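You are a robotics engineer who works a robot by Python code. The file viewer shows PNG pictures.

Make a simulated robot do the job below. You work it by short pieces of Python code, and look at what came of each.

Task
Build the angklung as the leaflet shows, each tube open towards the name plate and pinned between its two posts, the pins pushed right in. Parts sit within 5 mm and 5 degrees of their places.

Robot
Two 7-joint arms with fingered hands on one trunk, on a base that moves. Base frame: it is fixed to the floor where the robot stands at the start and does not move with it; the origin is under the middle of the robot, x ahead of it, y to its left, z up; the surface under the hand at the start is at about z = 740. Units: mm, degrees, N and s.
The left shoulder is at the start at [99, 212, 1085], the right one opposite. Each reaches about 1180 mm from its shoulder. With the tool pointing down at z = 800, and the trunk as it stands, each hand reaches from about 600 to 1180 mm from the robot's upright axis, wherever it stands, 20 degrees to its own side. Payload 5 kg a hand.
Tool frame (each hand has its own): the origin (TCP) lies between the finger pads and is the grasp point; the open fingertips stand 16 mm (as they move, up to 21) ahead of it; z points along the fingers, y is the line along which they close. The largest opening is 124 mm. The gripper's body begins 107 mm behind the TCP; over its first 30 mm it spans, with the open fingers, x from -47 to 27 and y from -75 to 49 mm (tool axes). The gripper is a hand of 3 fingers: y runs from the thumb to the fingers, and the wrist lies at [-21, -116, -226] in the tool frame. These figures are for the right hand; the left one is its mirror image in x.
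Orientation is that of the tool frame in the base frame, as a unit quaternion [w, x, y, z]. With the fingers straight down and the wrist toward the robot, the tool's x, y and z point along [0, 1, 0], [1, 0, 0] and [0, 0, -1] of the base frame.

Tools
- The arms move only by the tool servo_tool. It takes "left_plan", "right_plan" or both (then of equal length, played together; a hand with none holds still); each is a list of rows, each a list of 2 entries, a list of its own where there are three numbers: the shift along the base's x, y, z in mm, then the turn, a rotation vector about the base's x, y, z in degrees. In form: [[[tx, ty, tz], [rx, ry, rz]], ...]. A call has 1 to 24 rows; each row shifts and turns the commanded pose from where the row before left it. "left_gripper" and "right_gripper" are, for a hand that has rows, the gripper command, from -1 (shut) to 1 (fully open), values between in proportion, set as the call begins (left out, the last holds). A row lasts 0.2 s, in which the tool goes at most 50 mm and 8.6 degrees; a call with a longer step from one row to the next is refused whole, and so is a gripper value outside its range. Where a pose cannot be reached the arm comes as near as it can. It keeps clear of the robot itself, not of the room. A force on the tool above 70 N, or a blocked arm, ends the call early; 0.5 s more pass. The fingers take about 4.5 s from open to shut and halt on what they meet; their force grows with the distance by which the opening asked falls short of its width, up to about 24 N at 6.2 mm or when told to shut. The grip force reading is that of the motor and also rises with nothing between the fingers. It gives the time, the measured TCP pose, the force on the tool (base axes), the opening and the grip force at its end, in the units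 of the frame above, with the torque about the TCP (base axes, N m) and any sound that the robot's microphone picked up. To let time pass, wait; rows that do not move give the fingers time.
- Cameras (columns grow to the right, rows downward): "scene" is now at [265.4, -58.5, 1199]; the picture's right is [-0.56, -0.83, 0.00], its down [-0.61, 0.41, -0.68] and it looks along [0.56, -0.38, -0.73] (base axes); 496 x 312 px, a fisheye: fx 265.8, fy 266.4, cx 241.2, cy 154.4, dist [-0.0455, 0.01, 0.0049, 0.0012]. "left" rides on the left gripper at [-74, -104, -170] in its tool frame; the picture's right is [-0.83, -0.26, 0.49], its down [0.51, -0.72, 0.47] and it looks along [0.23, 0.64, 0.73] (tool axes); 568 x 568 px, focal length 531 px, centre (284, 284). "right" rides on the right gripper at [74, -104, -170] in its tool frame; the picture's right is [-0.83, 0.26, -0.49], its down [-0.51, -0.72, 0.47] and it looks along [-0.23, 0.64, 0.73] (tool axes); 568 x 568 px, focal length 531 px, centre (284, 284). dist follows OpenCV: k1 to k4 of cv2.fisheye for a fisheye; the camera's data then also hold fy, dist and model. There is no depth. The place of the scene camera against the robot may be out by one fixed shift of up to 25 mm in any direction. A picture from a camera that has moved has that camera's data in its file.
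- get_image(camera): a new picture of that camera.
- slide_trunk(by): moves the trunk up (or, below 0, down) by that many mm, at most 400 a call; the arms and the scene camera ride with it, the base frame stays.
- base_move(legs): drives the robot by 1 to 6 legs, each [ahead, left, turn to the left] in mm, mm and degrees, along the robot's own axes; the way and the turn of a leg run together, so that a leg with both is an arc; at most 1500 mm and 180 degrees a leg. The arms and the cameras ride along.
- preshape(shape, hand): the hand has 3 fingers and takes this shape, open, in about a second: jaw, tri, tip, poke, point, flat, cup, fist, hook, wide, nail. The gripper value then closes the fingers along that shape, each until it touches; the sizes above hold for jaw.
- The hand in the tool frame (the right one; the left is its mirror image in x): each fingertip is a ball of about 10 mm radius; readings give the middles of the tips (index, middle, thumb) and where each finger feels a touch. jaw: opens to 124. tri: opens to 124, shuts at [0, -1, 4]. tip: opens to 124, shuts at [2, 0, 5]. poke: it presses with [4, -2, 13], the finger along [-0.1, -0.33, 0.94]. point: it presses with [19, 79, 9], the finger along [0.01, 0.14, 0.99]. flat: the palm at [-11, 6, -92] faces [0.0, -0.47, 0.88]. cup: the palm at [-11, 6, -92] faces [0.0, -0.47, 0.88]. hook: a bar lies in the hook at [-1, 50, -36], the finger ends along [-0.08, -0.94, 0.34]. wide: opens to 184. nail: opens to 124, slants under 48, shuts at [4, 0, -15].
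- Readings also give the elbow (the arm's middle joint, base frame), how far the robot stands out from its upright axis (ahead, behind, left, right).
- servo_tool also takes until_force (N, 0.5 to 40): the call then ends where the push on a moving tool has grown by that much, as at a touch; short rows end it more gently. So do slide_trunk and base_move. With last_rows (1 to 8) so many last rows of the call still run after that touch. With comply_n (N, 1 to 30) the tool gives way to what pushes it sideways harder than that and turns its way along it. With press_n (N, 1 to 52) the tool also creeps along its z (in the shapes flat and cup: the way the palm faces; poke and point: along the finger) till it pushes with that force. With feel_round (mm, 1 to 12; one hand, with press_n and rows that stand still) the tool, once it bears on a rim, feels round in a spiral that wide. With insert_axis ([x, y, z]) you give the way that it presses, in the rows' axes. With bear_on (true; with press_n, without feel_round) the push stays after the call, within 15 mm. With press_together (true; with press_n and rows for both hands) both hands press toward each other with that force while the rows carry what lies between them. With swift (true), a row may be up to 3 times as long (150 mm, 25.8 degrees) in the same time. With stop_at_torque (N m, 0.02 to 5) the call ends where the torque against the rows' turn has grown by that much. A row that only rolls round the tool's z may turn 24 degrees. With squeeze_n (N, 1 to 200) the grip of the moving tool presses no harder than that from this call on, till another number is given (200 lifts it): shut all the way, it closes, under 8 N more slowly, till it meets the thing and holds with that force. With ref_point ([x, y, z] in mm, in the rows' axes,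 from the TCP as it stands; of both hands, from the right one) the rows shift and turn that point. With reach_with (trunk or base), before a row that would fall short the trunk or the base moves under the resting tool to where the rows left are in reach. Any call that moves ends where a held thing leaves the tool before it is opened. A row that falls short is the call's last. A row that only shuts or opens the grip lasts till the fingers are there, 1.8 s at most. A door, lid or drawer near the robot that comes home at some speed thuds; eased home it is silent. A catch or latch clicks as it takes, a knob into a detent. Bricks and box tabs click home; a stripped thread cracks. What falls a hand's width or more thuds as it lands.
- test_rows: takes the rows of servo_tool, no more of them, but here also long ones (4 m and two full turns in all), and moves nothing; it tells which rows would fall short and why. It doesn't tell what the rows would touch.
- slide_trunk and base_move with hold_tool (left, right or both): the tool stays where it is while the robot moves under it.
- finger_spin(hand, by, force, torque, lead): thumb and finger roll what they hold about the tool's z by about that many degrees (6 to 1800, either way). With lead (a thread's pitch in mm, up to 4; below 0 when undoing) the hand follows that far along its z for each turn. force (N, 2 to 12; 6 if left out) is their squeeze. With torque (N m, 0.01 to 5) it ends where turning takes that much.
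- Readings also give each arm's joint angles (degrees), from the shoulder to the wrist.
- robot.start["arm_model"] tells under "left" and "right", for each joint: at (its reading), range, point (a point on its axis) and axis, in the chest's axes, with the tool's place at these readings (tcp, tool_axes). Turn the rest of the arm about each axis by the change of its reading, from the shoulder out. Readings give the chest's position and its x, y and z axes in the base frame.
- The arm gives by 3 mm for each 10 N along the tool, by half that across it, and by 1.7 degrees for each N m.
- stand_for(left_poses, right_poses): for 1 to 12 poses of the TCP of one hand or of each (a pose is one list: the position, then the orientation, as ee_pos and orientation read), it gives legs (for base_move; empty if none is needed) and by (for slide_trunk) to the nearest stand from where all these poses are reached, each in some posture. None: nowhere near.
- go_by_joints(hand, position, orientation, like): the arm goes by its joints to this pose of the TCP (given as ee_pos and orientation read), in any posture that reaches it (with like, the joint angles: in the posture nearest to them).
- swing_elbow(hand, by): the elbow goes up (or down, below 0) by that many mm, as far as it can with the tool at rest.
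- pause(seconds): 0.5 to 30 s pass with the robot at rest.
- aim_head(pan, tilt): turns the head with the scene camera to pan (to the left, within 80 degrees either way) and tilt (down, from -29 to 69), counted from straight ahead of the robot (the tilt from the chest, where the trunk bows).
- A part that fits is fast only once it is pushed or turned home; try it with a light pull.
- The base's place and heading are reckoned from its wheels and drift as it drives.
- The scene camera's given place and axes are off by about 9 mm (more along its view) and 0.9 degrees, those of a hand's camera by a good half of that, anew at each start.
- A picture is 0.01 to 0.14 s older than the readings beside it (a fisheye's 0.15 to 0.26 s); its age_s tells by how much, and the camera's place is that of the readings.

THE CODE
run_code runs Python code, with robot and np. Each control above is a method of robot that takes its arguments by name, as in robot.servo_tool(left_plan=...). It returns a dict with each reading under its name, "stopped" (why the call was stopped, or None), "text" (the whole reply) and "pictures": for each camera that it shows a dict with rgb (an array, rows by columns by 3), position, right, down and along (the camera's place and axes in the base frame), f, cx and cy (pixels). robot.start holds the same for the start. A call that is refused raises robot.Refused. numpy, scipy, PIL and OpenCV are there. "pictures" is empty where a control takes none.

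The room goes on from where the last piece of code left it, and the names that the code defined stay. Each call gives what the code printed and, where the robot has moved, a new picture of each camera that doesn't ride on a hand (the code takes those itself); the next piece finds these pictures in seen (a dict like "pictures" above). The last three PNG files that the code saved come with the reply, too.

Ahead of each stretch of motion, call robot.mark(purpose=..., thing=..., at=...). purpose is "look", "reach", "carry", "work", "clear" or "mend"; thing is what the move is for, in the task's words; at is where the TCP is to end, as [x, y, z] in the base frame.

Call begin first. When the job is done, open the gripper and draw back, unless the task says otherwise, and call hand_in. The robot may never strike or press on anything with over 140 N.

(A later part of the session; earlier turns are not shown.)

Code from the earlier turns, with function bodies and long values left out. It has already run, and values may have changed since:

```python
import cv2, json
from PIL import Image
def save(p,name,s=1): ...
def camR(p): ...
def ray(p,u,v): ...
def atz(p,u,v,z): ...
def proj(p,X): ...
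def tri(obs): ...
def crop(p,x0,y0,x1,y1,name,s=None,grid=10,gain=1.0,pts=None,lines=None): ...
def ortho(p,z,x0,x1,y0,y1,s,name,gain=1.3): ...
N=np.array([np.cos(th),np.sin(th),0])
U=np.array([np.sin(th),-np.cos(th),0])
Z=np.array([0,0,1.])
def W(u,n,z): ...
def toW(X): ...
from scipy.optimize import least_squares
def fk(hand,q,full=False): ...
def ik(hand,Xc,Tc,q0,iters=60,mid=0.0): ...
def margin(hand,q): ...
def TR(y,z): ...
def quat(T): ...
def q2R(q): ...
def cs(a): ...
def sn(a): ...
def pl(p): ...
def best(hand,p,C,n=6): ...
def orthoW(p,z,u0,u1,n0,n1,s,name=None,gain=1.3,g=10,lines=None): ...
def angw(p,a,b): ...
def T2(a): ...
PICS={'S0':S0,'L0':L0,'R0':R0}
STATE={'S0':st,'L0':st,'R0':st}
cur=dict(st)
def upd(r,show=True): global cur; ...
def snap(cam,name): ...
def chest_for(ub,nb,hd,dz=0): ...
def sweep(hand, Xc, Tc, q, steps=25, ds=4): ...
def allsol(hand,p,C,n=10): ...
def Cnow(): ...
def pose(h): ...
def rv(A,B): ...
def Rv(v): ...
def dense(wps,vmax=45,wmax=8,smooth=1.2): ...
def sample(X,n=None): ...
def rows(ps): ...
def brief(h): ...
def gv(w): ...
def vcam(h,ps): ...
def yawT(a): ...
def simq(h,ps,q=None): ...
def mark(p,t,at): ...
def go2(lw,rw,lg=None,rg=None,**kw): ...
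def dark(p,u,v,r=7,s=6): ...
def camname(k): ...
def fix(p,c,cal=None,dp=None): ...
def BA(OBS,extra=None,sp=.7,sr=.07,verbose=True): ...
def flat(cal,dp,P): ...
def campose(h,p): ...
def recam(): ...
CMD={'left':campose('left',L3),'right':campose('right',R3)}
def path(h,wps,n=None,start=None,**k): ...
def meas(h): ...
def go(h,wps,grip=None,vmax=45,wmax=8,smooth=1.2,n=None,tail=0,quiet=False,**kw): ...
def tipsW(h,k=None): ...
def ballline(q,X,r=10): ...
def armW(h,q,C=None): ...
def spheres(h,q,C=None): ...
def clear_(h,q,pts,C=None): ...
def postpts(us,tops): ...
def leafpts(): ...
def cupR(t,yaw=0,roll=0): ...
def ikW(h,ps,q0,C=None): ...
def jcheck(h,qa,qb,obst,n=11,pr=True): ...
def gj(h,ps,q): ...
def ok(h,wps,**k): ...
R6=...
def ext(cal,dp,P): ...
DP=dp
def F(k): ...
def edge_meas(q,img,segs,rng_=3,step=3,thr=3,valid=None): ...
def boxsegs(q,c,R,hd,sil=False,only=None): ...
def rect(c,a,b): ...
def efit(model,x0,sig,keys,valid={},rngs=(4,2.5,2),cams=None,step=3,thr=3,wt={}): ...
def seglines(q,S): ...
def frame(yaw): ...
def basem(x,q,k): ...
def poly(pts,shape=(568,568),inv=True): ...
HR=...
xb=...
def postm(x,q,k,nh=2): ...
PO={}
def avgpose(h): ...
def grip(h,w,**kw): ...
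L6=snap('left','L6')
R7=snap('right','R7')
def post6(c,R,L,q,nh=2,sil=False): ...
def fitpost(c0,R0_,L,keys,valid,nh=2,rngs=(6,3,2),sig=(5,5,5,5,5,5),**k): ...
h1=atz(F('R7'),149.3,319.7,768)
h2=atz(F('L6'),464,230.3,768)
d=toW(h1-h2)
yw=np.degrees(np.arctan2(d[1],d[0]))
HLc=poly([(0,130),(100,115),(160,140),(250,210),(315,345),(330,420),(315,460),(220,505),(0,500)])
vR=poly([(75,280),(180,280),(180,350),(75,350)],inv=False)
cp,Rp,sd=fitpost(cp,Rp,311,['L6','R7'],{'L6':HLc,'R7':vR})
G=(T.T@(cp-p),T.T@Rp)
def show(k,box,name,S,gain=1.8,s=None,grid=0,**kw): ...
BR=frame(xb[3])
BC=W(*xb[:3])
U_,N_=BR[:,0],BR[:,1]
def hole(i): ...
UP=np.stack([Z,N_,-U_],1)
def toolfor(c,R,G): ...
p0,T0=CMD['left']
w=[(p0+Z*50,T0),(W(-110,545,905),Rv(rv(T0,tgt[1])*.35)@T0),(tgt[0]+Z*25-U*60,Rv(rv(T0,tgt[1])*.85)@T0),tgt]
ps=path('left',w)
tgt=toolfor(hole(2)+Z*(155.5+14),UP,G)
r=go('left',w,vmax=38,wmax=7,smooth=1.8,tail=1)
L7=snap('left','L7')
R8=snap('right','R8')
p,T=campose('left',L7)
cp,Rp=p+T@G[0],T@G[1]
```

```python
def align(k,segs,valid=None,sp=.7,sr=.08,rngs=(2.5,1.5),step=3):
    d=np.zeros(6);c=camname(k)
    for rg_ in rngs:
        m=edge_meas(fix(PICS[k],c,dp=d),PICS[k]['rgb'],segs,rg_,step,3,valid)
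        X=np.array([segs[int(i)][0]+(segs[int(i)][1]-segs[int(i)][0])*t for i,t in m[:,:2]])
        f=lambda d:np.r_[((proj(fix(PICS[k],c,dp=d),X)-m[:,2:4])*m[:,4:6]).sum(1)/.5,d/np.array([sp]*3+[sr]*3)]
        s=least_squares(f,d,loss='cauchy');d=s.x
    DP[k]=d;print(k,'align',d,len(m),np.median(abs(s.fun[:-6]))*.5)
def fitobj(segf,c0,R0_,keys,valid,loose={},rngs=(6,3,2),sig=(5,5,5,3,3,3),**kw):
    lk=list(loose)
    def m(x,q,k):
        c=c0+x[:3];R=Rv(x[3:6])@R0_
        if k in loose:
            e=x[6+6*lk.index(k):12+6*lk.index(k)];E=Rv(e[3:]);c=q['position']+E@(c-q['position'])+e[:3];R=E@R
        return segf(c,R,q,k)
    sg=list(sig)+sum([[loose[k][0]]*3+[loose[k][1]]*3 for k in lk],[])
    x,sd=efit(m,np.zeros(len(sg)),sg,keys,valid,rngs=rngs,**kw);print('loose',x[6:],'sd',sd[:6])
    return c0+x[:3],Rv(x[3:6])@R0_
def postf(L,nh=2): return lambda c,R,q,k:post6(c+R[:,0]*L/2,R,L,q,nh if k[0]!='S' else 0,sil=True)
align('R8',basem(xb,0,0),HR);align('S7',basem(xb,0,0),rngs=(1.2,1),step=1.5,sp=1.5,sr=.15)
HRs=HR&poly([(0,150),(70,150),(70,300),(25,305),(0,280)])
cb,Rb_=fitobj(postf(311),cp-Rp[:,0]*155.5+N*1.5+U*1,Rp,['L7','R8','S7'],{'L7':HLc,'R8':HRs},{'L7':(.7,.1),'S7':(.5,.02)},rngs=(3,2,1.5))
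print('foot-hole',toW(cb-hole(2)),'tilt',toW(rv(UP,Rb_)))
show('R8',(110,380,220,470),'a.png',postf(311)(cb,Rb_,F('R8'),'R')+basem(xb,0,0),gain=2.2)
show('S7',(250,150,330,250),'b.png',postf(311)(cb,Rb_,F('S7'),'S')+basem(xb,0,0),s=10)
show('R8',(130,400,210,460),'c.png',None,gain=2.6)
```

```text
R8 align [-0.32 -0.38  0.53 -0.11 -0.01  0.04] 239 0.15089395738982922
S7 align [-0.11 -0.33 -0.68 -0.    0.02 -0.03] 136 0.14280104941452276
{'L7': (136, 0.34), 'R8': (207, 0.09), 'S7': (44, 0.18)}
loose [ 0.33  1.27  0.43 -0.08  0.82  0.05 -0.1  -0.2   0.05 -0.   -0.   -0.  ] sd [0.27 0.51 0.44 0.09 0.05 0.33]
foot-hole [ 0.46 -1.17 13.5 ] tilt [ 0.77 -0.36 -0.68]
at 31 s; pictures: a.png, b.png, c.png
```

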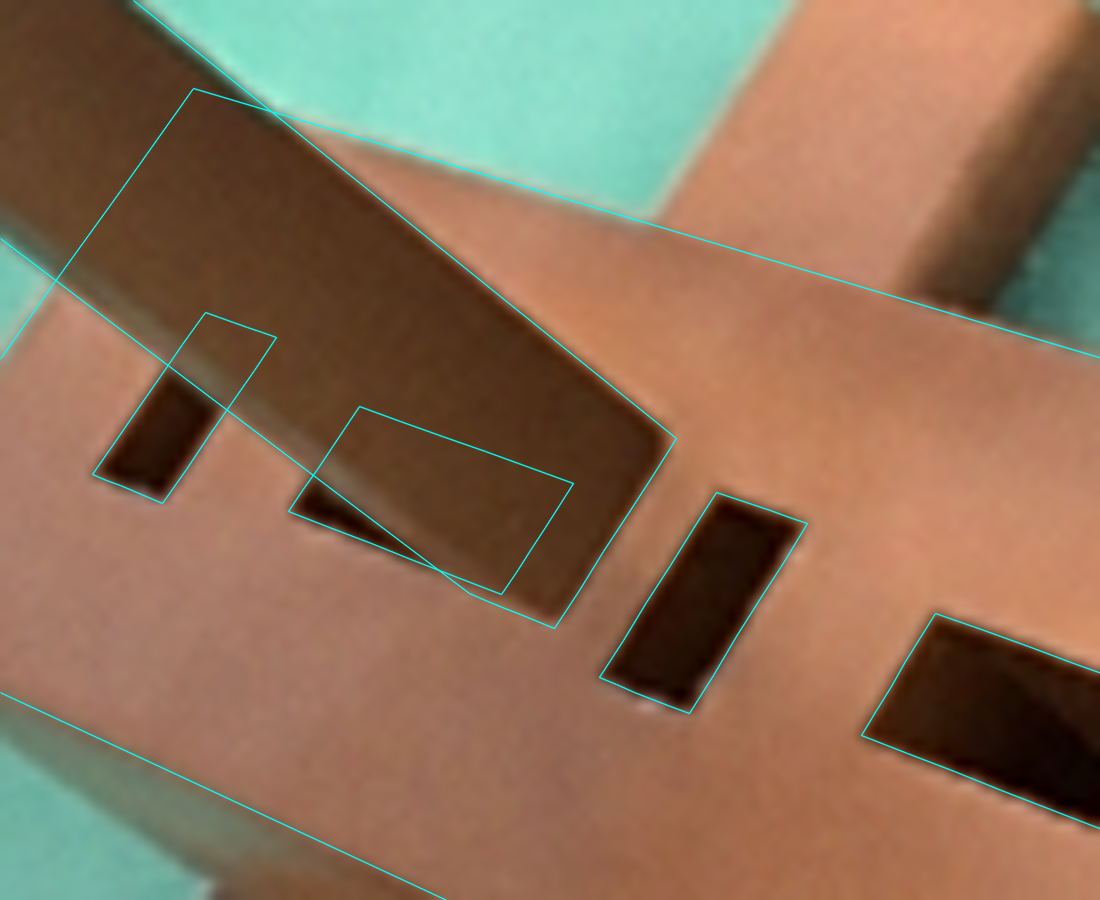

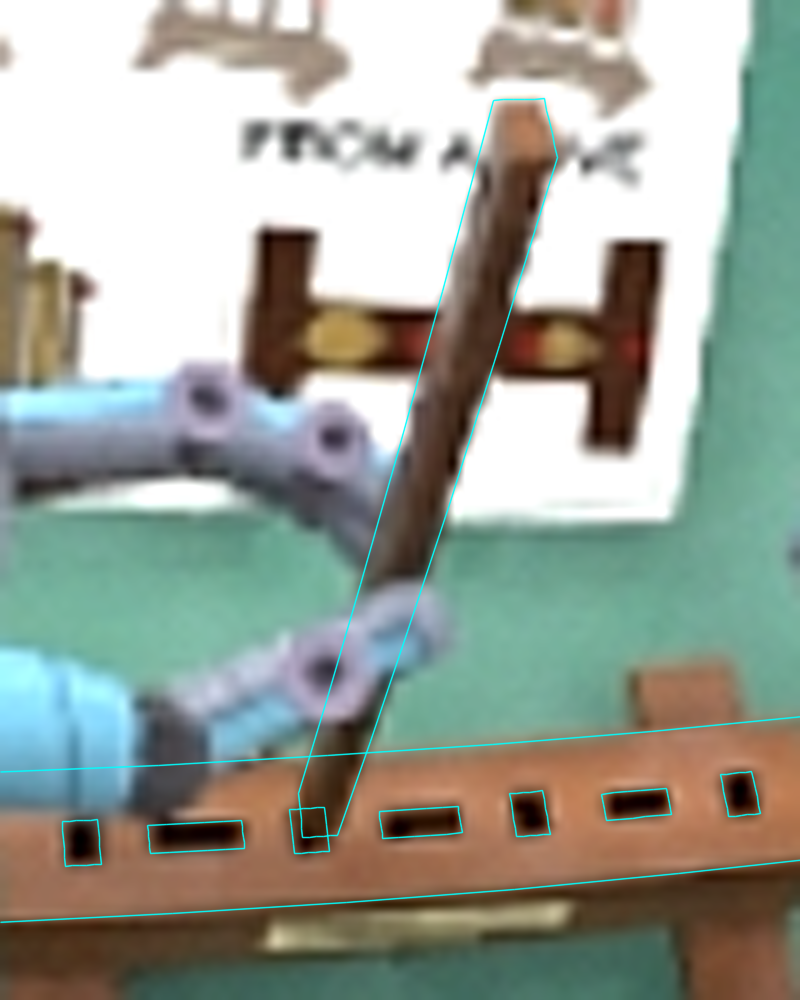

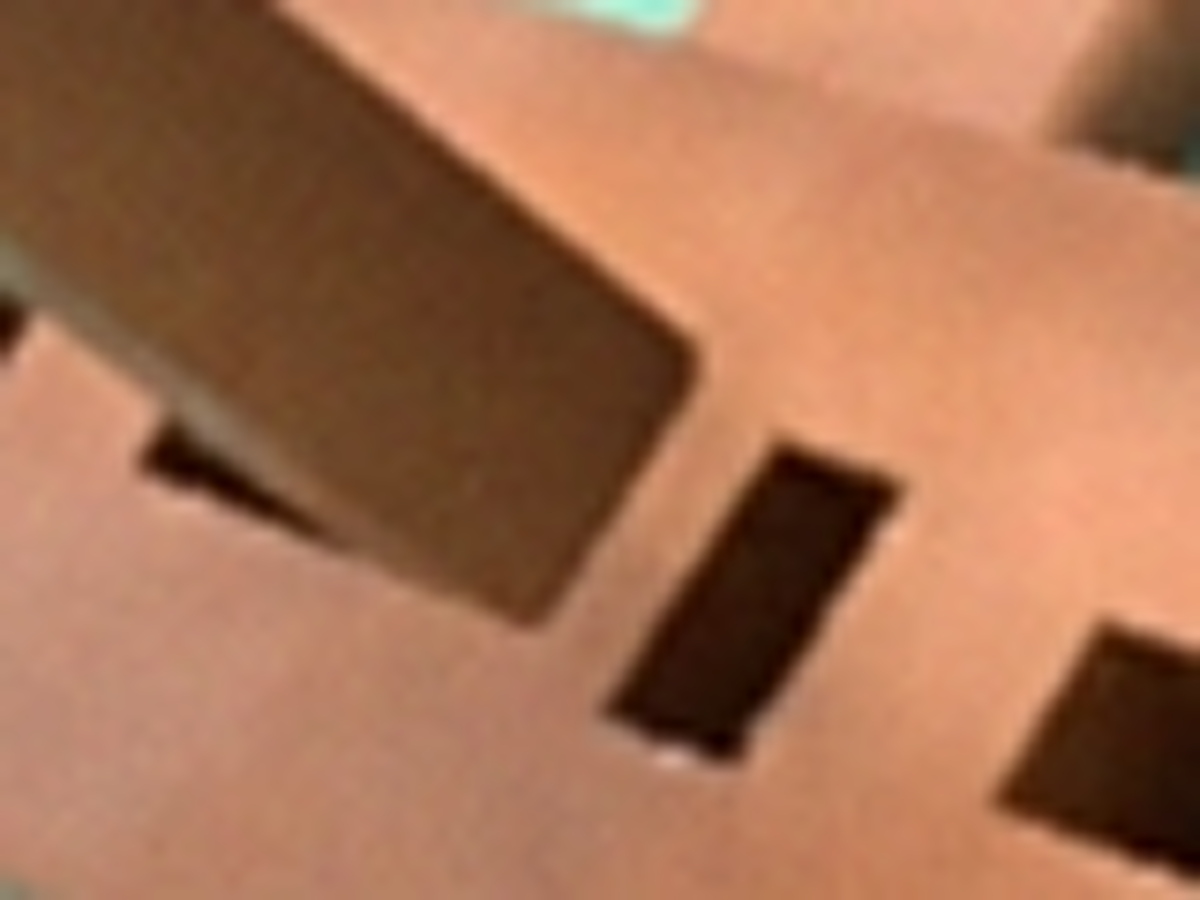

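```python
def rob(r,c=1.5): return np.sign(r)*c*np.sqrt(np.log1p((r/c)**2))
def efit(model,x0,sig,keys,valid={},rngs=(4,2.5,2),cams=None,step=3,thr=3,wt={}):
    x=np.array(x0,float);cams=cams or {k:F(k) for k in keys}
    for rg_ in rngs:
        M={k:edge_meas(cams[k],PICS[k]['rgb'],model(x,cams[k],k),rg_ if k[0]!='S' else min(rg_,1.3),step,thr,valid.get(k)) for k in keys}
        def res(x,split=False):
            r=[]
            for k in keys:
                m=M[k]
                if len(m)==0: r.append(np.zeros(0));continue
                S=model(x,cams[k],k);z3=np.zeros(3)
                g=np.array([S[int(i)][0] is not None for i in m[:,0]])
                A=np.array([s[0] if s[0] is not None else z3 for s in S])[m[:,0].astype(int)];B=np.array([s[1] if s[0] is not None else z3 for s in S])[m[:,0].astype(int)]
                e=g*((proj(cams[k],A+(B-A)*m[:,1:2])-m[:,2:4])*m[:,4:6]).sum(1)
                r.append(e if split else rob(e/.4,1.5 if rg_<3 else 4)*wt.get(k,1))
            return r if split else np.concatenate(r+[(x-x0)/np.array(sig)])
        s=least_squares(res,x);x=s.x
    print({k:(len(r),round(float(np.median(abs(r))),2) if len(r) else None) for k,r in zip(keys,res(x,True))})
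    return x,np.sqrt(np.diag(np.linalg.pinv(s.jac.T@s.jac)))
def postf(L,nh=2): return lambda c,R,q,k:post6(c+R[:,0]*L/2,R,L,q,nh if k[0]!='S' else 0,sil=k[0]=='S')
for keys,lo in((['L7','R8','S7'],{'L7':(.7,.1),'S7':(.5,.02)}),(['L7','R8'],{'L7':(.7,.1)}),(['R8','S7'],{'S7':(.3,.02)})):
    c_,R_=fitobj(postf(311),cb,Rb_,keys,{'L7':HLc,'R8':HRs},lo,rngs=(5,3,2,1.5),thr=1.5)
    print('foot-hole',toW(c_-hole(2)),'tilt',toW(rv(UP,R_)))
```

```text
{'L7': (420, 0.1), 'R8': (265, 0.12), 'S7': (43, 0.14)}
loose [-0.54 -1.99  0.01 -0.16 -0.08 -0.03 -0.02 -0.09  0.03 -0.    0.   -0.  ] sd [0.18 0.34 0.3  0.07 0.04 0.12]
foot-hole [ 0.39 -1.16 13.45] tilt [ 0.76 -0.3  -0.08]
{'L7': (420, 0.1), 'R8': (258, 0.12)}
loose [-0.56 -2.11  0.06 -0.15 -0.09 -0.04] sd [0.23 0.44 0.38 0.11 0.06 0.12]
foot-hole [ 0.34 -1.14 13.41] tilt [ 0.76 -0.33 -0.06]
{'R8': (262, 0.11), 'S7': (36, 0.54)}
loose [ 0.17  0.07  0.08  0.   -0.01  0.  ] sd [0.3  0.57 0.48 0.14 0.07 0.28]
foot-hole [ 6.4  -2.44 17.96] tilt [ 0.52 -1.66 -2.55]
at 31 s; pictures: none, as the robot has not moved
```

```python
def corr(h,c,R,ct,Rt):
    D=Rt@R.T;p,T=CMD[h];return ct+D@(p-c),D@T
tg_=corr('left',cb,Rv(W(.76,-.3,-.07))@UP,hole(2)+Z*2.5,UP)
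r=go('left',[tg_],vmax=8,smooth=.6,tail=1)
def look(n):
    out=[]
    for c in('left','right','scene'): snap(c,c[0].upper()+str(n))
    return 'L%s'%n,'R%s'%n,'S%s'%n
kl,kr,ks=look(10);align(kr,basem(xb,0,0),HR);align(ks,basem(xb,0,0),rngs=(1.2,1),step=1.5,sp=1.5,sr=.15)
cb,Rb_=fitobj(postf(311),hole(2)+Z*2.5,UP,[kl,kr,ks],{kl:HLc,kr:HRs},{kl:(.7,.1),ks:(.5,.02)},rngs=(5,3,2,1.5),thr=1.5)
print('foot-hole',toW(cb-hole(2)),'tilt',toW(rv(UP,Rb_)))
show(kr,(130,400,210,460),'a.png',postf(311)(cb,Rb_,F(kr),'R')+basem(xb,0,0),gain=2.4)
show(kr,(130,400,210,460),'b.png',None,gain=2.6)
```

```text
left W [127.17 489.62 941.7 ] F [ 0.1 -0.7  0.1] M [0.01 0.01 0.03] w 11.3 gf 23.4 stop None
   q [34.9, 25.9, -69.4, 105.3, 34.4, 7.4, 75.8] elbow [-433.   86.  940.] tips [[-7.8, 14.1, 4.1], [14.4, 9.6, 4.9], [-1.3, -16.7, 3.4]] chest [8.2, 0.7, 1356.2]
   > left_touch: [[-10.6, 7.3, 3.1], [14.2, 3.4, 4.2], [0.9, -9.3, 2.7]]
   > left joints allow a turn about the tool's z of: [360.0, -160.0]
   by cam [128.22 489.95 941.37] err [ 1.04  0.17 -0.12] [-0.01 -0.43 -0.19]
R10 align [-0.22 -0.55  0.06 -0.05  0.    0.04] 237 0.1515004432094127
S10 align [-0.11 -0.22 -0.31  0.02 -0.01 -0.08] 140 0.157355863156363
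{'L10': (411, 0.1), 'R10': (271, 0.14), 'S10': (44, 0.25)}
loose [ 0.93 -1.92  0.9  -0.24 -0.14  0.07  0.14 -0.35  0.31 -0.   -0.   -0.  ] sd [0.19 0.35 0.33 0.07 0.04 0.12]
foot-hole [0.89 2.03 0.8 ] tilt [ 0.2  -0.27 -0.21]
at 32 s; pictures: scene, a.png, b.png
```

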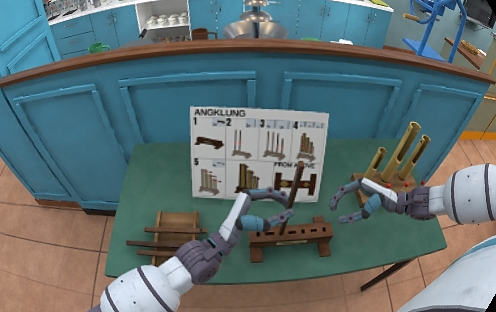

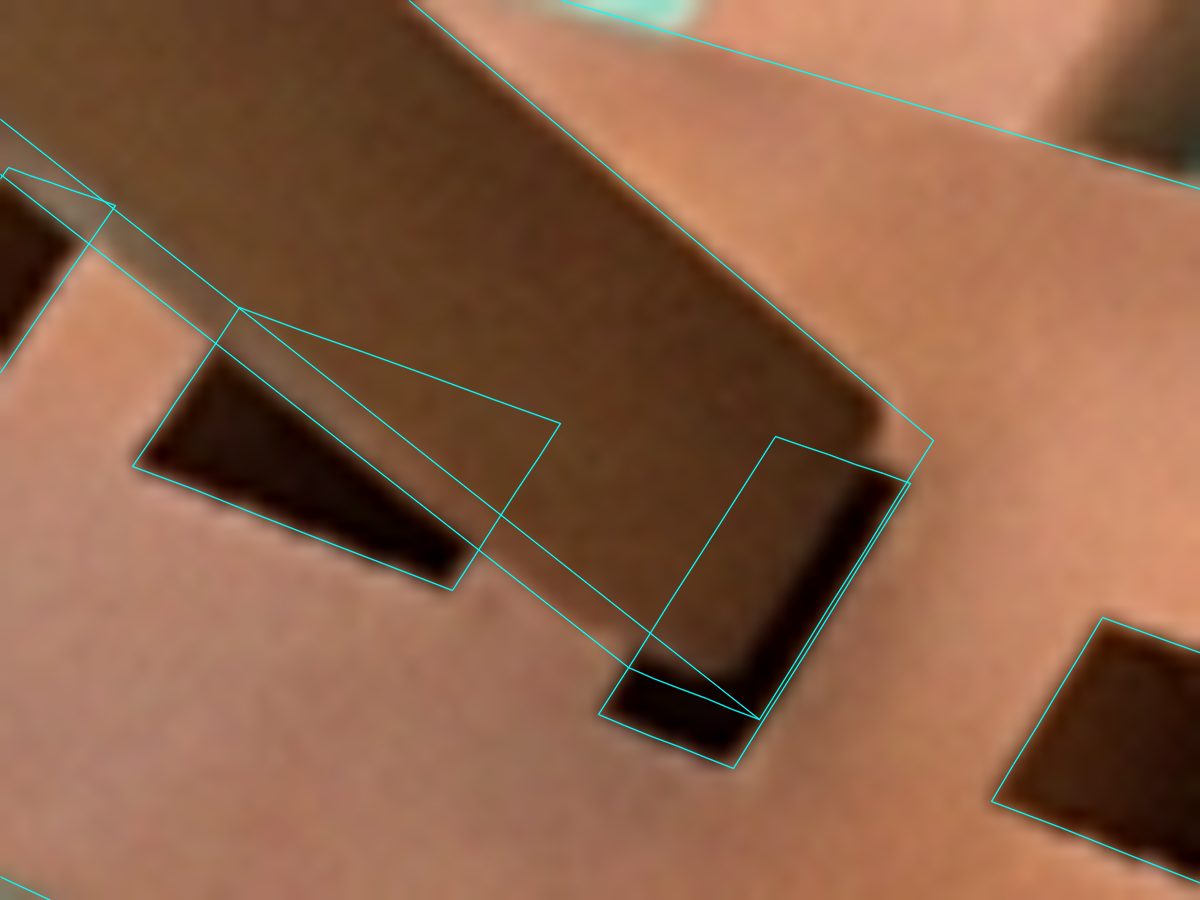

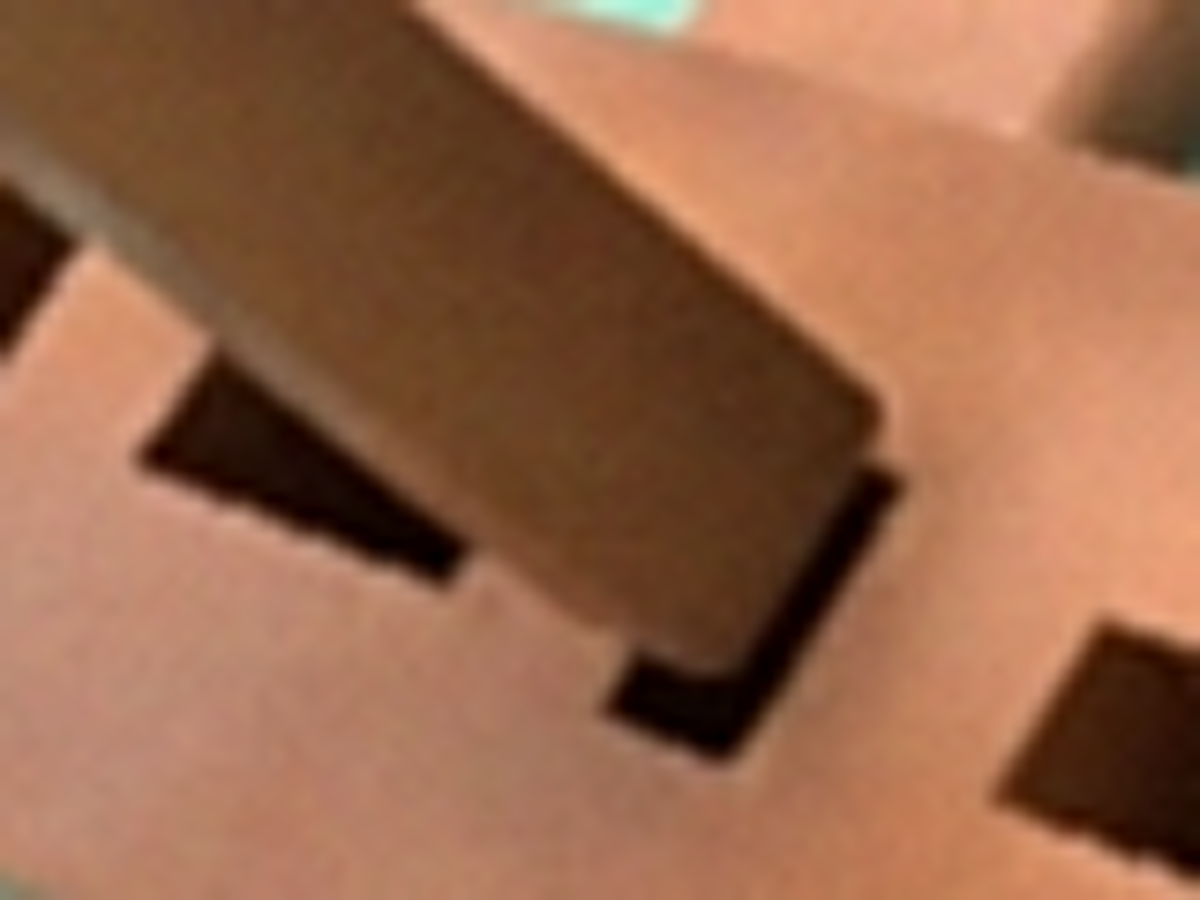

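```python
cb,Rb_=fitobj(postf(311),hole(2)+W(.4,2.1,2.6),UP,[kl,kr,ks],{kl:HLc,kr:HRs},{kl:(.7,.1),ks:(.5,.02)},rngs=(1.5,1.5,1.5),thr=1.5)
e=cb-hole(2);print('foot-hole',toW(e),'tilt',toW(rv(UP,Rb_)))
def rel(h,d,rot=None,**k):
    p,T=CMD[h];return go(h,[(p+np.array(d),T if rot is None else Rv(rot)@T)],**k)
r=rel('left',W(-.4,-2.1,-.5),vmax=4,smooth=0,tail=1)
kl,kr,ks=look(11);align(kr,basem(xb,0,0),HR);align(ks,basem(xb,0,0),rngs=(1.2,1),step=1.5,sp=1.5,sr=.15)
cb,Rb_=fitobj(postf(311),hole(2)+Z*2.1,UP,[kl,kr,ks],{kl:HLc,kr:HRs},{kl:(.7,.1),ks:(.5,.02)},rngs=(1.5,1.5,1.5),thr=1.5)
e=cb-hole(2);print('foot-hole',toW(e),'tilt',toW(rv(UP,Rb_)))
show(kr,(130,400,210,460),'a.png',postf(311)(cb,Rb_,F(kr),'R'),gain=2.4,s=10)
if np.linalg.norm(e[:2])<.9:
    r=rel('left',-Z*14,vmax=2,smooth=0,until_force=4)
    kl,kr,ks=look(12);DP[kr]=DP['R11']
    show(kr,(130,400,210,460),'b.png',None,gain=2.6,s=10)
```

```text
{'L10': (411, 0.11), 'R10': (274, 0.12), 'S10': (45, 0.21)}
loose [ 0.82 -2.34 -0.82 -0.16 -0.07  0.05 -0.2  -0.42  0.12 -0.    0.   -0.  ] sd [0.18 0.34 0.32 0.07 0.04 0.12]
foot-hole [0.27 2.14 2.88] tilt [ 0.21 -0.21 -0.16]
left W [127.49 486.69 940.7 ] F [-0.7 -0.3 -0.9] M [ 0.01 -0.01  0.03] w 11.3 gf 24.4 stop None
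   q [34.5, 26.0, -69.2, 105.7, 34.3, 7.3, 75.6] elbow [-428.   82.  941.] tips [[-7.8, 14.1, 4.1], [14.4, 9.6, 4.9], [-1.3, -16.7, 3.4]] chest [8.2, 0.7, 1356.2]
   > left_touch: [[-9.8, 7.2, 3.9], [13.6, 2.7, 4.4], [0.0, -8.4, 3.3]]
   > left joints allow a turn about the tool's z of: [360.0, -160.0]
   by cam [128.07 485.51 941.61] err [ 1.3  -2.16  0.62] [ 0.03 -0.32 -0.22]
R11 align [-0.26 -0.55  0.29 -0.08 -0.01  0.03] 234 0.141784418964237
S11 align [-0.1  -0.26 -0.38  0.    0.   -0.06] 142 0.15282072766541155
{'L11': (171, 0.42), 'R11': (217, 0.38), 'S11': (42, 0.28)}
loose [-0.48  1.84 -0.26 -0.01  0.15 -0.02 -0.01 -0.46  0.29 -0.   -0.   -0.  ] sd [0.2  0.38 0.36 0.08 0.04 0.21]
foot-hole [ 0.29 -1.19  2.55] tilt [-0.2  -0.25 -2.94]
at 33 s; pictures: scene, a.png
```

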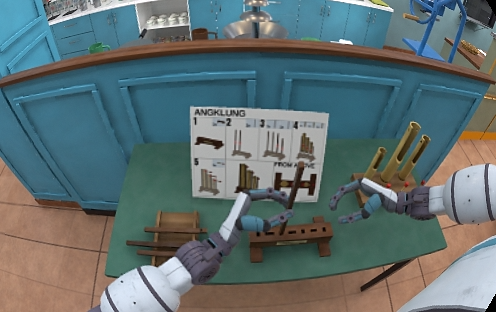

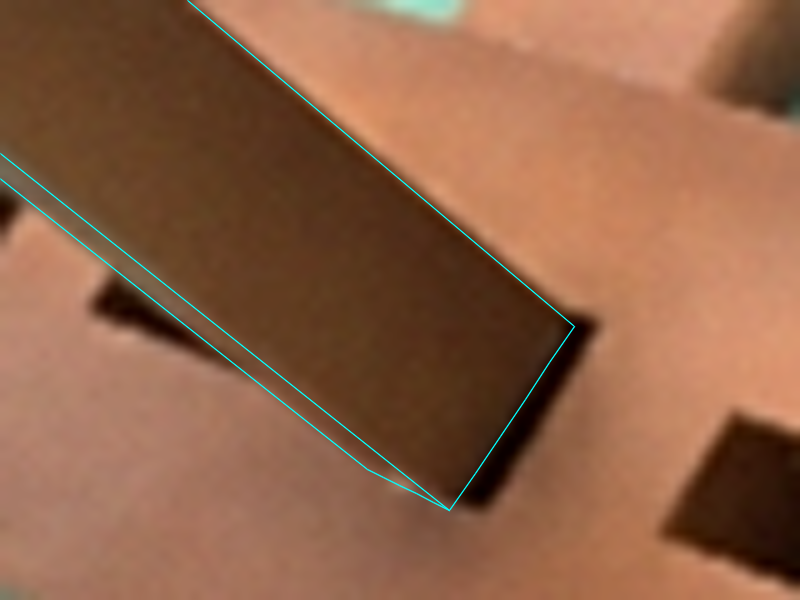

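```python
def postf2(L,nh=2):
    def f(c,R,q,k):
        S=post6(c+R[:,0]*L/2,R,L,q,nh if k[0]!='S' else 0,sil=k[0]=='S')
        return [s if (s[0] is None or max((s[0]-c)@R[:,0],(s[1]-c)@R[:,0])>5) else (None,None) for s in S]
    return f
cb,Rb_=fitobj(postf2(311),hole(2)+W(0,-1.5,2.4),UP,[kl,kr,ks],{kl:HLc,kr:HRs},{kl:(.7,.1),ks:(.5,.02)},rngs=(6,3,2,1.5),thr=1.5)
e=cb-hole(2);print('foot-hole',toW(e),'tilt',toW(rv(UP,Rb_)))
for k in('L5','L6','L7','L10','L11'):
    s=STATE[k];C=(np.array(s['chest position']),np.array(s['chest axes']).T)
    X,T,*_=armW('left',s['left_joint angles'],C);print(k,toW(X),toW(s['left_ee_pos']),toW(campose('left',PICS[k])[0]),s['clock'],s['robot x, y, heading'])
```

```text
{'L11': (414, 0.1), 'R11': (260, 0.12), 'S11': (43, 0.24)}
loose [-0.22 -2.08 -0.56 -0.12 -0.15 -0.02  0.27 -0.23  0.3  -0.01 -0.   -0.  ] sd [0.21 0.39 0.71 0.07 0.04 0.12]
foot-hole [ 0.16 -0.93  2.92] tilt [ 0.23 -0.24 -0.11]
L5 [-198.24  571.92  798.85] [-198.5   572.15  798.7 ] [-197.37  572.45  798.58] 24.6 [0.9, 1.1, 0.2]
L6 [-196.83  569.17  767.75] [-196.86  570.44  767.7 ] [-195.98  570.61  766.47] 27.3 [0.9, 1.1, 0.2]
L7 [127.   484.12 952.15] [127.48 484.92 951.5 ] [128.19 483.51 952.76] 31.2 [0.9, 1.1, 0.2]
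L10 [127.09 488.73 941.07] [127.17 489.62 941.7 ] [128.22 489.95 941.37] 32.1 [0.9, 1.1, 0.2]
L11 [127.19 485.76 942.17] [127.49 486.69 940.7 ] [128.07 485.51 941.61] 32.6 [0.9, 1.1, 0.2]
at 33 s; pictures: none, as the robot has not moved
```

```python
def fkp(h): X,T,*_=armW(h,cur[h+'_joint angles']);return X,T
p,T=CMD['left']
r=go('left',[(p+W(0,.6,-.8),T),(p+W(0,.6,-16),T)],vmax=2,smooth=0,until_force=4);print(toW(fkp('left')[0]))
kl,kr,ks=look(12);DP[kr]=DP['R11']
show(kr,(130,400,210,460),'b.png',None,gain=2.6,s=10)
```

```text
left W [128.35 485.49 924.5 ] F [-0.2  0.4 -0.1] M [0.01 0.02 0.  ] w 11.3 gf 24.3 stop None
   q [34.9, 25.8, -70.6, 103.6, 34.0, 9.5, 75.8] elbow [-430.   86.  942.] tips [[-7.8, 14.1, 4.1], [14.4, 9.6, 4.9], [-1.3, -16.7, 3.4]] chest [8.3, 0.7, 1356.2]
   > left_touch: [[-10.3, 7.2, 3.4], [14.1, 3.2, 3.7], [1.1, -8.0, 3.1]]
   > left joints allow a turn about the tool's z of: [360.0, -200.0]
   by cam [127.6  487.11 924.76] err [ 0.82 -1.17 -0.23] [ 0.01 -0.38 -0.16]
[128.18 485.79 925.74]
at 35 s; pictures: scene, b.png
```

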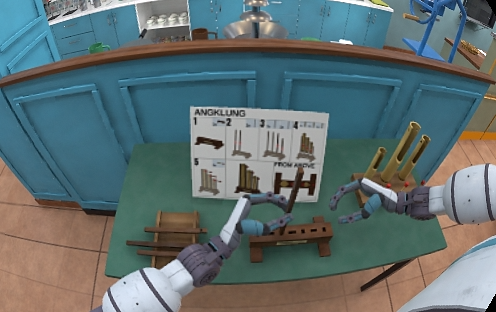

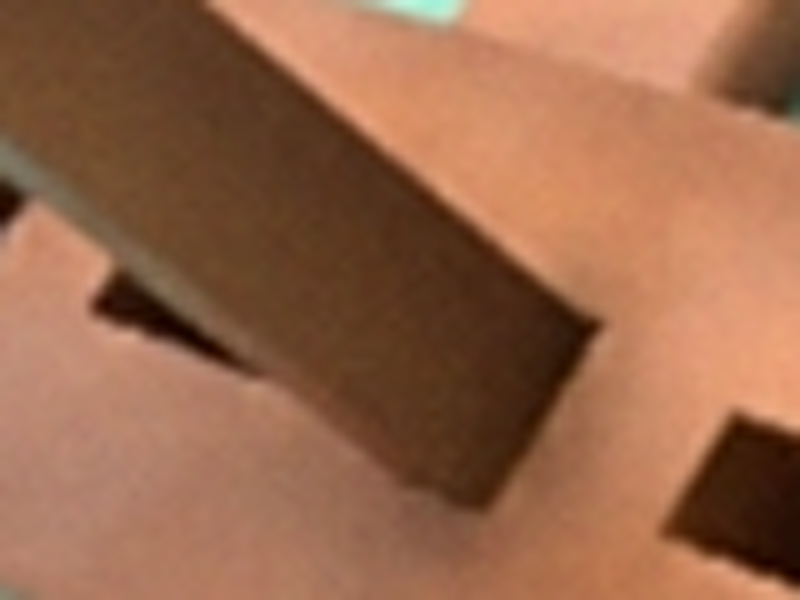

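```python
mark('work','first long post',CMD['left'][0]-Z*20)
r=rel('left',-Z*34,vmax=2.5,smooth=0,until_force=10);print(toW(fkp('left')[0]))
```

```text
left W [127.83 488.04 899.1 ] F [0.7 0.5 1. ] M [ 0.   -0.04  0.03] w 10.4 gf 23.7 stop stopped in row 14 (left hand): the force on the tool changed by as much as was asked; the commanded pose now lies on the row's line, as far along as the tool got
   q [35.5, 25.6, -72.6, 100.3, 33.7, 12.8, 76.3] elbow [-430.   92.  941.] tips [[-8.2, 12.6, 2.9], [15.9, 8.8, 5.5], [-2.1, -17.1, 2.7]] chest [8.3, 0.7, 1356.1]
   > left_touch: [[-8.7, 7.0, 2.9], [15.0, 2.3, 3.6], [-1.2, -8.6, 3.5]]
   > left joints allow a turn about the tool's z of: [360.0, -170.0]
   > stopped in row 14 (left hand): the force on the tool changed by as much as was asked; the commanded pose now lies on the row's line, as far along as the tool got
   by cam [128.01 487.24 899.7 ] err [ 1.23 -1.04  8.71] [-0.12 -0.38 -0.21]
[126.52 486.31 899.4 ]
at 38 s; pictures: scene
```

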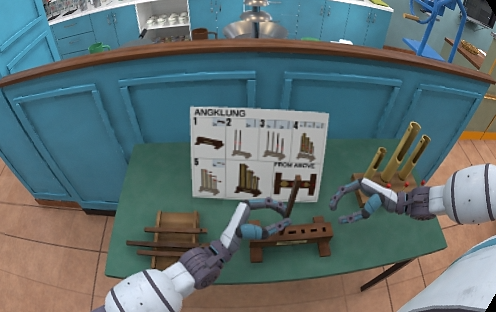

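```python
kl,kr,ks=look(13);DP[kr]=DP['R11'];DP[ks]=DP['S11']
cb,Rb_=fitobj(postf2(311),hole(2)-Z*39.5,UP,[kl],{kl:HLc},{},rngs=(6,3,2,1.5),thr=1.5);print(toW(cb-hole(2)),toW(rv(UP,Rb_)))
r=rel('left',Z*2.5,vmax=1,smooth=0,until_force=2,tail=3);print(toW(fkp('left')[0]))
kl,kr,ks=look(14)
cb,Rb_=fitobj(postf2(311),hole(2)-Z*38.5,UP,[kl],{kl:HLc},{},rngs=(6,3,2,1.5),thr=1.5);print(toW(cb-hole(2)),toW(rv(UP,Rb_)))
def pair(k1,k2,box,name,s=4,gain=2):
    x0,y0,x1,y1=box;im=np.hstack([cv2.resize(np.clip(PICS[k]['rgb'][y0:y1,x0:x1]*float(gain),0,255).astype(np.uint8),None,fx=s,fy=s,interpolation=cv2.INTER_CUBIC) for k in(k1,k2)]);Image.fromarray(im).save(name)
pair('L13','L14',(420,190,520,280),'a.png',6)
print(dark(PICS['L13'],465,231,16),dark(PICS['L14'],465,231,16),dark(PICS['L12'],465,231,16))
```

```text
{'L13': (403, 0.07)}
loose [] sd [0.23 0.67 0.07 0.19 0.06 0.12]
[  4.18   2.91 -37.11] [ 0.95 -0.69  1.09]
left W [127.45 487.93 902.6 ] F [-0.3  0.  -0.4] M [-0.05 -0.    0.02] w 10.4 gf 24.8 stop None
   q [35.4, 25.6, -72.4, 100.6, 33.8, 12.4, 76.3] elbow [-430.   90.  942.] tips [[-8.2, 12.6, 2.9], [15.9, 8.8, 5.5], [-0.5, -16.8, 3.1]] chest [8.3, 0.7, 1356.2]
   > left_mean force: [-0.34, 0.11, -0.55]
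   > left_touch: [[-8.8, 7.3, 3.1], [14.6, 2.3, 4.4], [0.1, -9.6, 2.8]]
   > right_mean force: [-0.14, -0.05, -0.13]
   > left joints allow a turn about the tool's z of: [360.0, -170.0]
   by cam [126.79 488.21 901.94] err [-1.22  0.97 -0.26] [-0.01  0.01 -0.01]
[126.88 486.35 901.57]
{'L14': (395, 0.09)}
loose [] sd [0.24 0.68 0.07 0.19 0.06 0.12]
[  2.38   3.73 -35.26] [ 0.95 -0.58  1.06]
(np.float64(472.1863988724454), np.float64(232.7646229739253), np.float64(262.77777777777777)) (np.float64(471.6821460619866), np.float64(233.40632981293572), np.float64(268.27777777777777)) (np.float64(467.2247558123538), np.float64(234.2834812216261), np.float64(269.22222222222223))
at 40 s; pictures: scene, a.png
```

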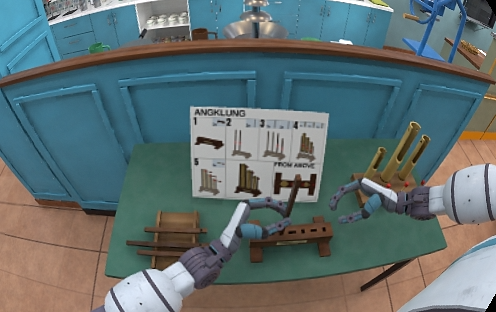

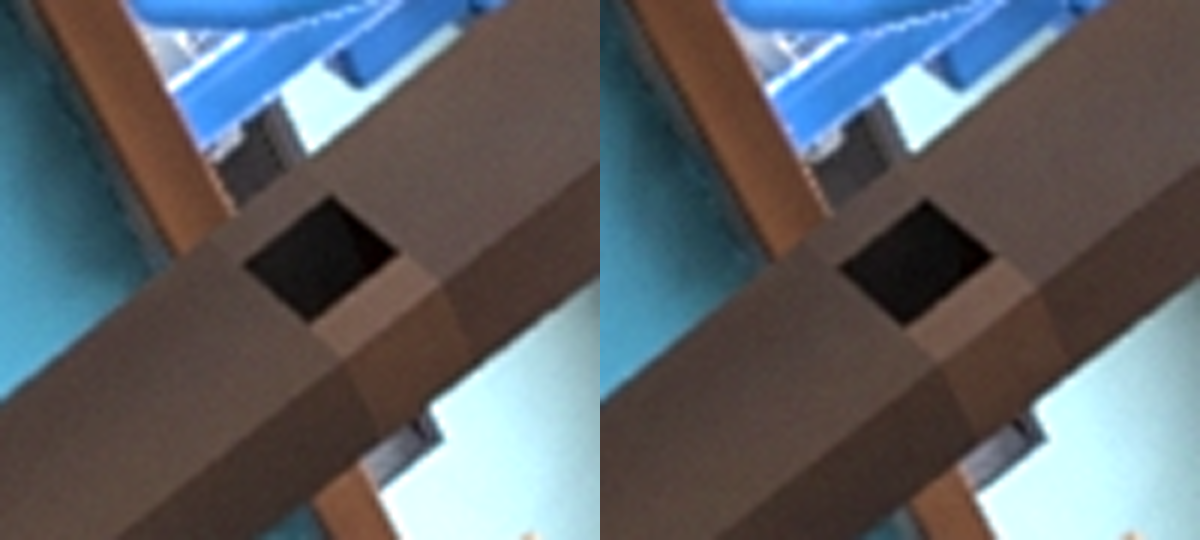

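```python
r=rel('left',-Z*12,vmax=1.5,smooth=0,until_force=17);print(toW(fkp('left')[0]))
kl,kr,ks=look(15);DP[kr]=DP['R11']
cb,Rb_=fitobj(postf2(311),hole(2)-Z*37.5,UP,[kl],{kl:HLc},{},rngs=(8,4,2,1.5),thr=1.5);print(toW(cb-hole(2)),toW(rv(UP,Rb_)))
print(dark(PICS[kl],472,232,18))
show(kl,(150,150,568,568),'a.png',post6(cb+Rb_[:,0]*155.5,Rb_,311,F(kl)))
show(kr,(0,150,300,480),'b.png',post6(hole(2)+Z*118,UP,311,F(kr))+basem(xb,0,0),s=3)
```

```text
left W [127.23 485.79 892.6 ] F [-0.1 -0.3  7.8] M [-0.02 -0.06 -0.04] w 10.7 gf 24.4 stop None
   q [35.7, 25.4, -73.3, 99.1, 33.6, 14.1, 76.6] elbow [-427.   92.  942.] tips [[-8.2, 12.6, 2.9], [16.4, 9.5, 3.6], [-0.1, -16.4, 3.7]] chest [7.7, 1.0, 1356.2]
   > left_touch: [[-8.5, 6.8, 2.4], [14.8, 1.7, 3.3], [0.9, -8.8, 2.9]]
   > left joints allow a turn about the tool's z of: [360.0, -210.0]
   by cam [126.5  487.49 892.48] err [-1.51  0.25  2.28] [ 0.05 -0.1   0.07]
[126.61 486.09 891.93]
{'L15': (388, 0.07)}
loose [] sd [0.26 0.75 0.08 0.21 0.07 0.12]
[  3.11   3.9  -36.88] [ 1.16 -0.91  0.57]
(np.float64(469.8035959042167), np.float64(227.31930446934882), np.float64(689.0555555555555))
at 42 s; pictures: scene, a.png, b.png
```

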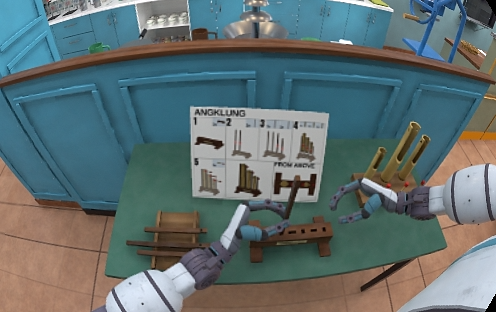

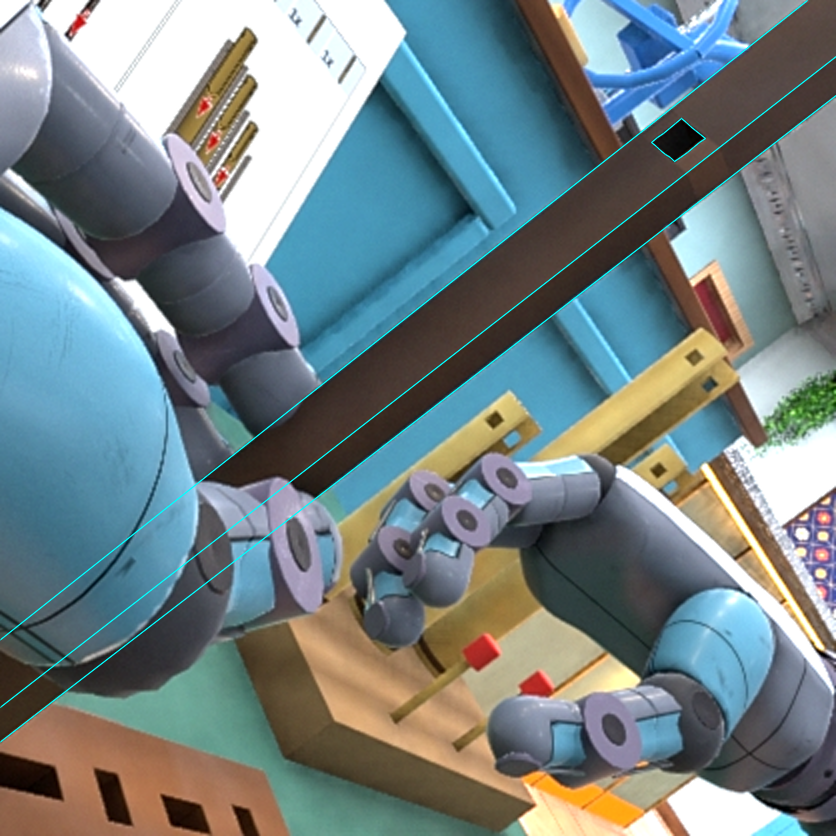

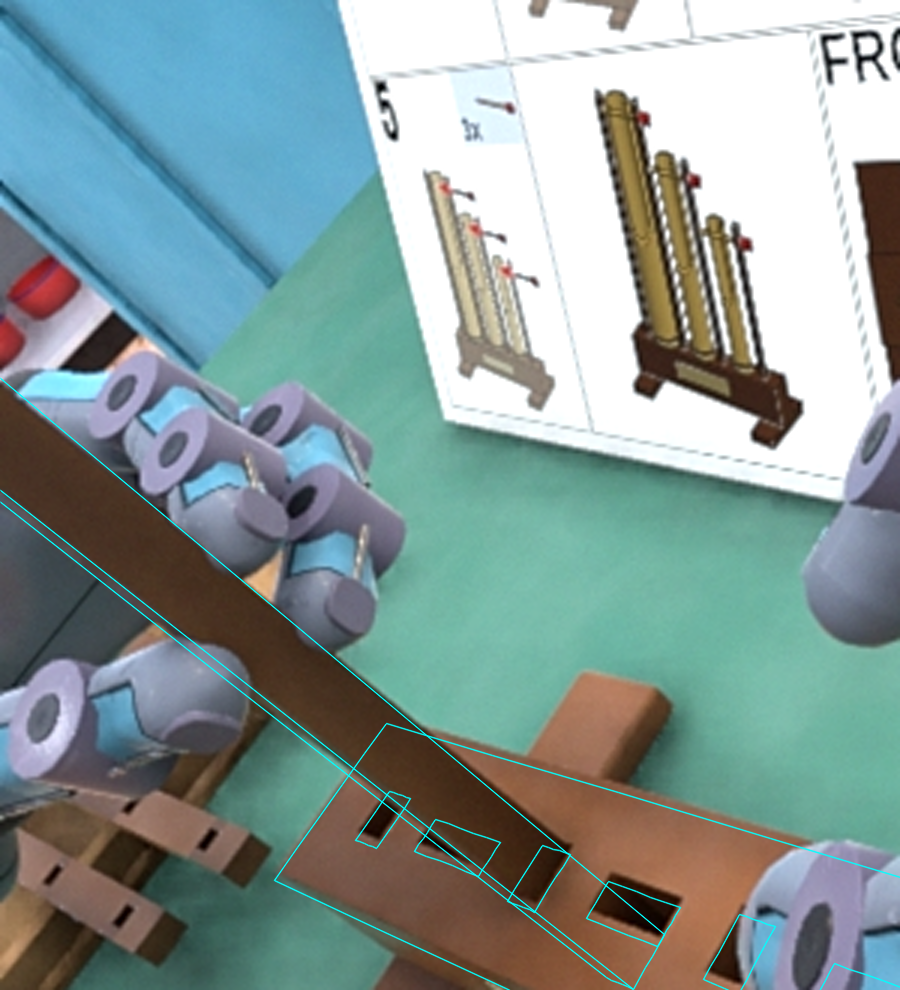

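```python
def postn(nm,u): return PO[nm][1]+(u-PO[nm][0])*np.tan(np.radians(PO[nm][3]))
ng=(postn('C',-177)+postn('D',-177))/2;print(ng,postn('C',-177),postn('B',-177))
p,T=CMD['left'];Td=yawT(-1.1)
w=[(p-U*60+Z*5,T),(W(-70,482,880),Rv(rv(T,Td)*.55)@T),(W(-170,478,830),Td),(W(-178,ng+20,790),Td)]
if ok('left',w):
    mark('clear','first long post',w[0][0])
    grip('left',24)
    mark('reach','second long post',W(-190,471,767))
    r=go('left',w,vmax=40,wmax=7.5,smooth=1.8,tail=1);print(toW(fkp('left')[0]))
    kl,kr,ks=look(16);DP[kr]=DP['R11']
    for n_ in 'BCD': PO[n_][6]=10;PO[n_][2]=767.9
    PO['D'][4]=256;PO['C'][4]=311
    print(toW(tipsW('left')),toW(tipsW('left',kl)))
    show(kl,(150,200,568,568),'a.png',sum([postm(PO[n_],F(kl),0) for n_ in'BCD'],[]))
    save(PICS[kr],'b.png',1.5)
```

```text
456.4169551198744 471.1727716367088 521.4884086868459
left W [126.29 486.87 892.8 ] F [ 0.2  0.2 -0.5] M [ 0.02 -0.03  0.04] w 24.8 gf 0.0 stop None
   q [35.6, 25.4, -73.2, 99.3, 33.6, 14.0, 76.5] elbow [-426.   92.  939.] tips [[-7.8, 21.7, 4.5], [15.6, 22.3, 4.6], [0.8, -23.9, 3.3]] chest [8.3, 0.7, 1356.2]
   > left_mean force: [0.15, 0.29, 0.08]
   > right_mean force: [-0.01, -0.04, -0.02]
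   > left joints allow a turn about the tool's z of: [360.0, -170.0]
left W [-178.2   476.33  788.7 ] F [-0.6  0.3 -0.4] M [-0.01  0.01  0.01] w 23.8 gf 0.0 stop None
   q [50.1, 42.7, -76.7, 121.0, 11.8, -69.7, 64.1] elbow [-561.  107. 1054.] tips [[-8.2, 21.3, 5.4], [15.6, 22.3, 4.6], [0.8, -23.9, 3.3]] chest [8.3, 0.9, 1356.0]
   > left joints allow a turn about the tool's z of: [250.0, -110.0]
   by cam [-178.63  475.58  788.46] err [-0.63 -0.84 -1.54] [-0.09  0.24  0.3 ]
[-179.06  475.69  789.21]
[[-169.72  497.53  783.34]
 [-193.49  498.88  784.25]
 [-179.36  452.46  785.32]] [[-170.16  496.75  782.99]
 [-193.94  498.09  783.89]
 [-179.78  451.69  785.21]]
at 48 s; pictures: scene, a.png, b.png
```

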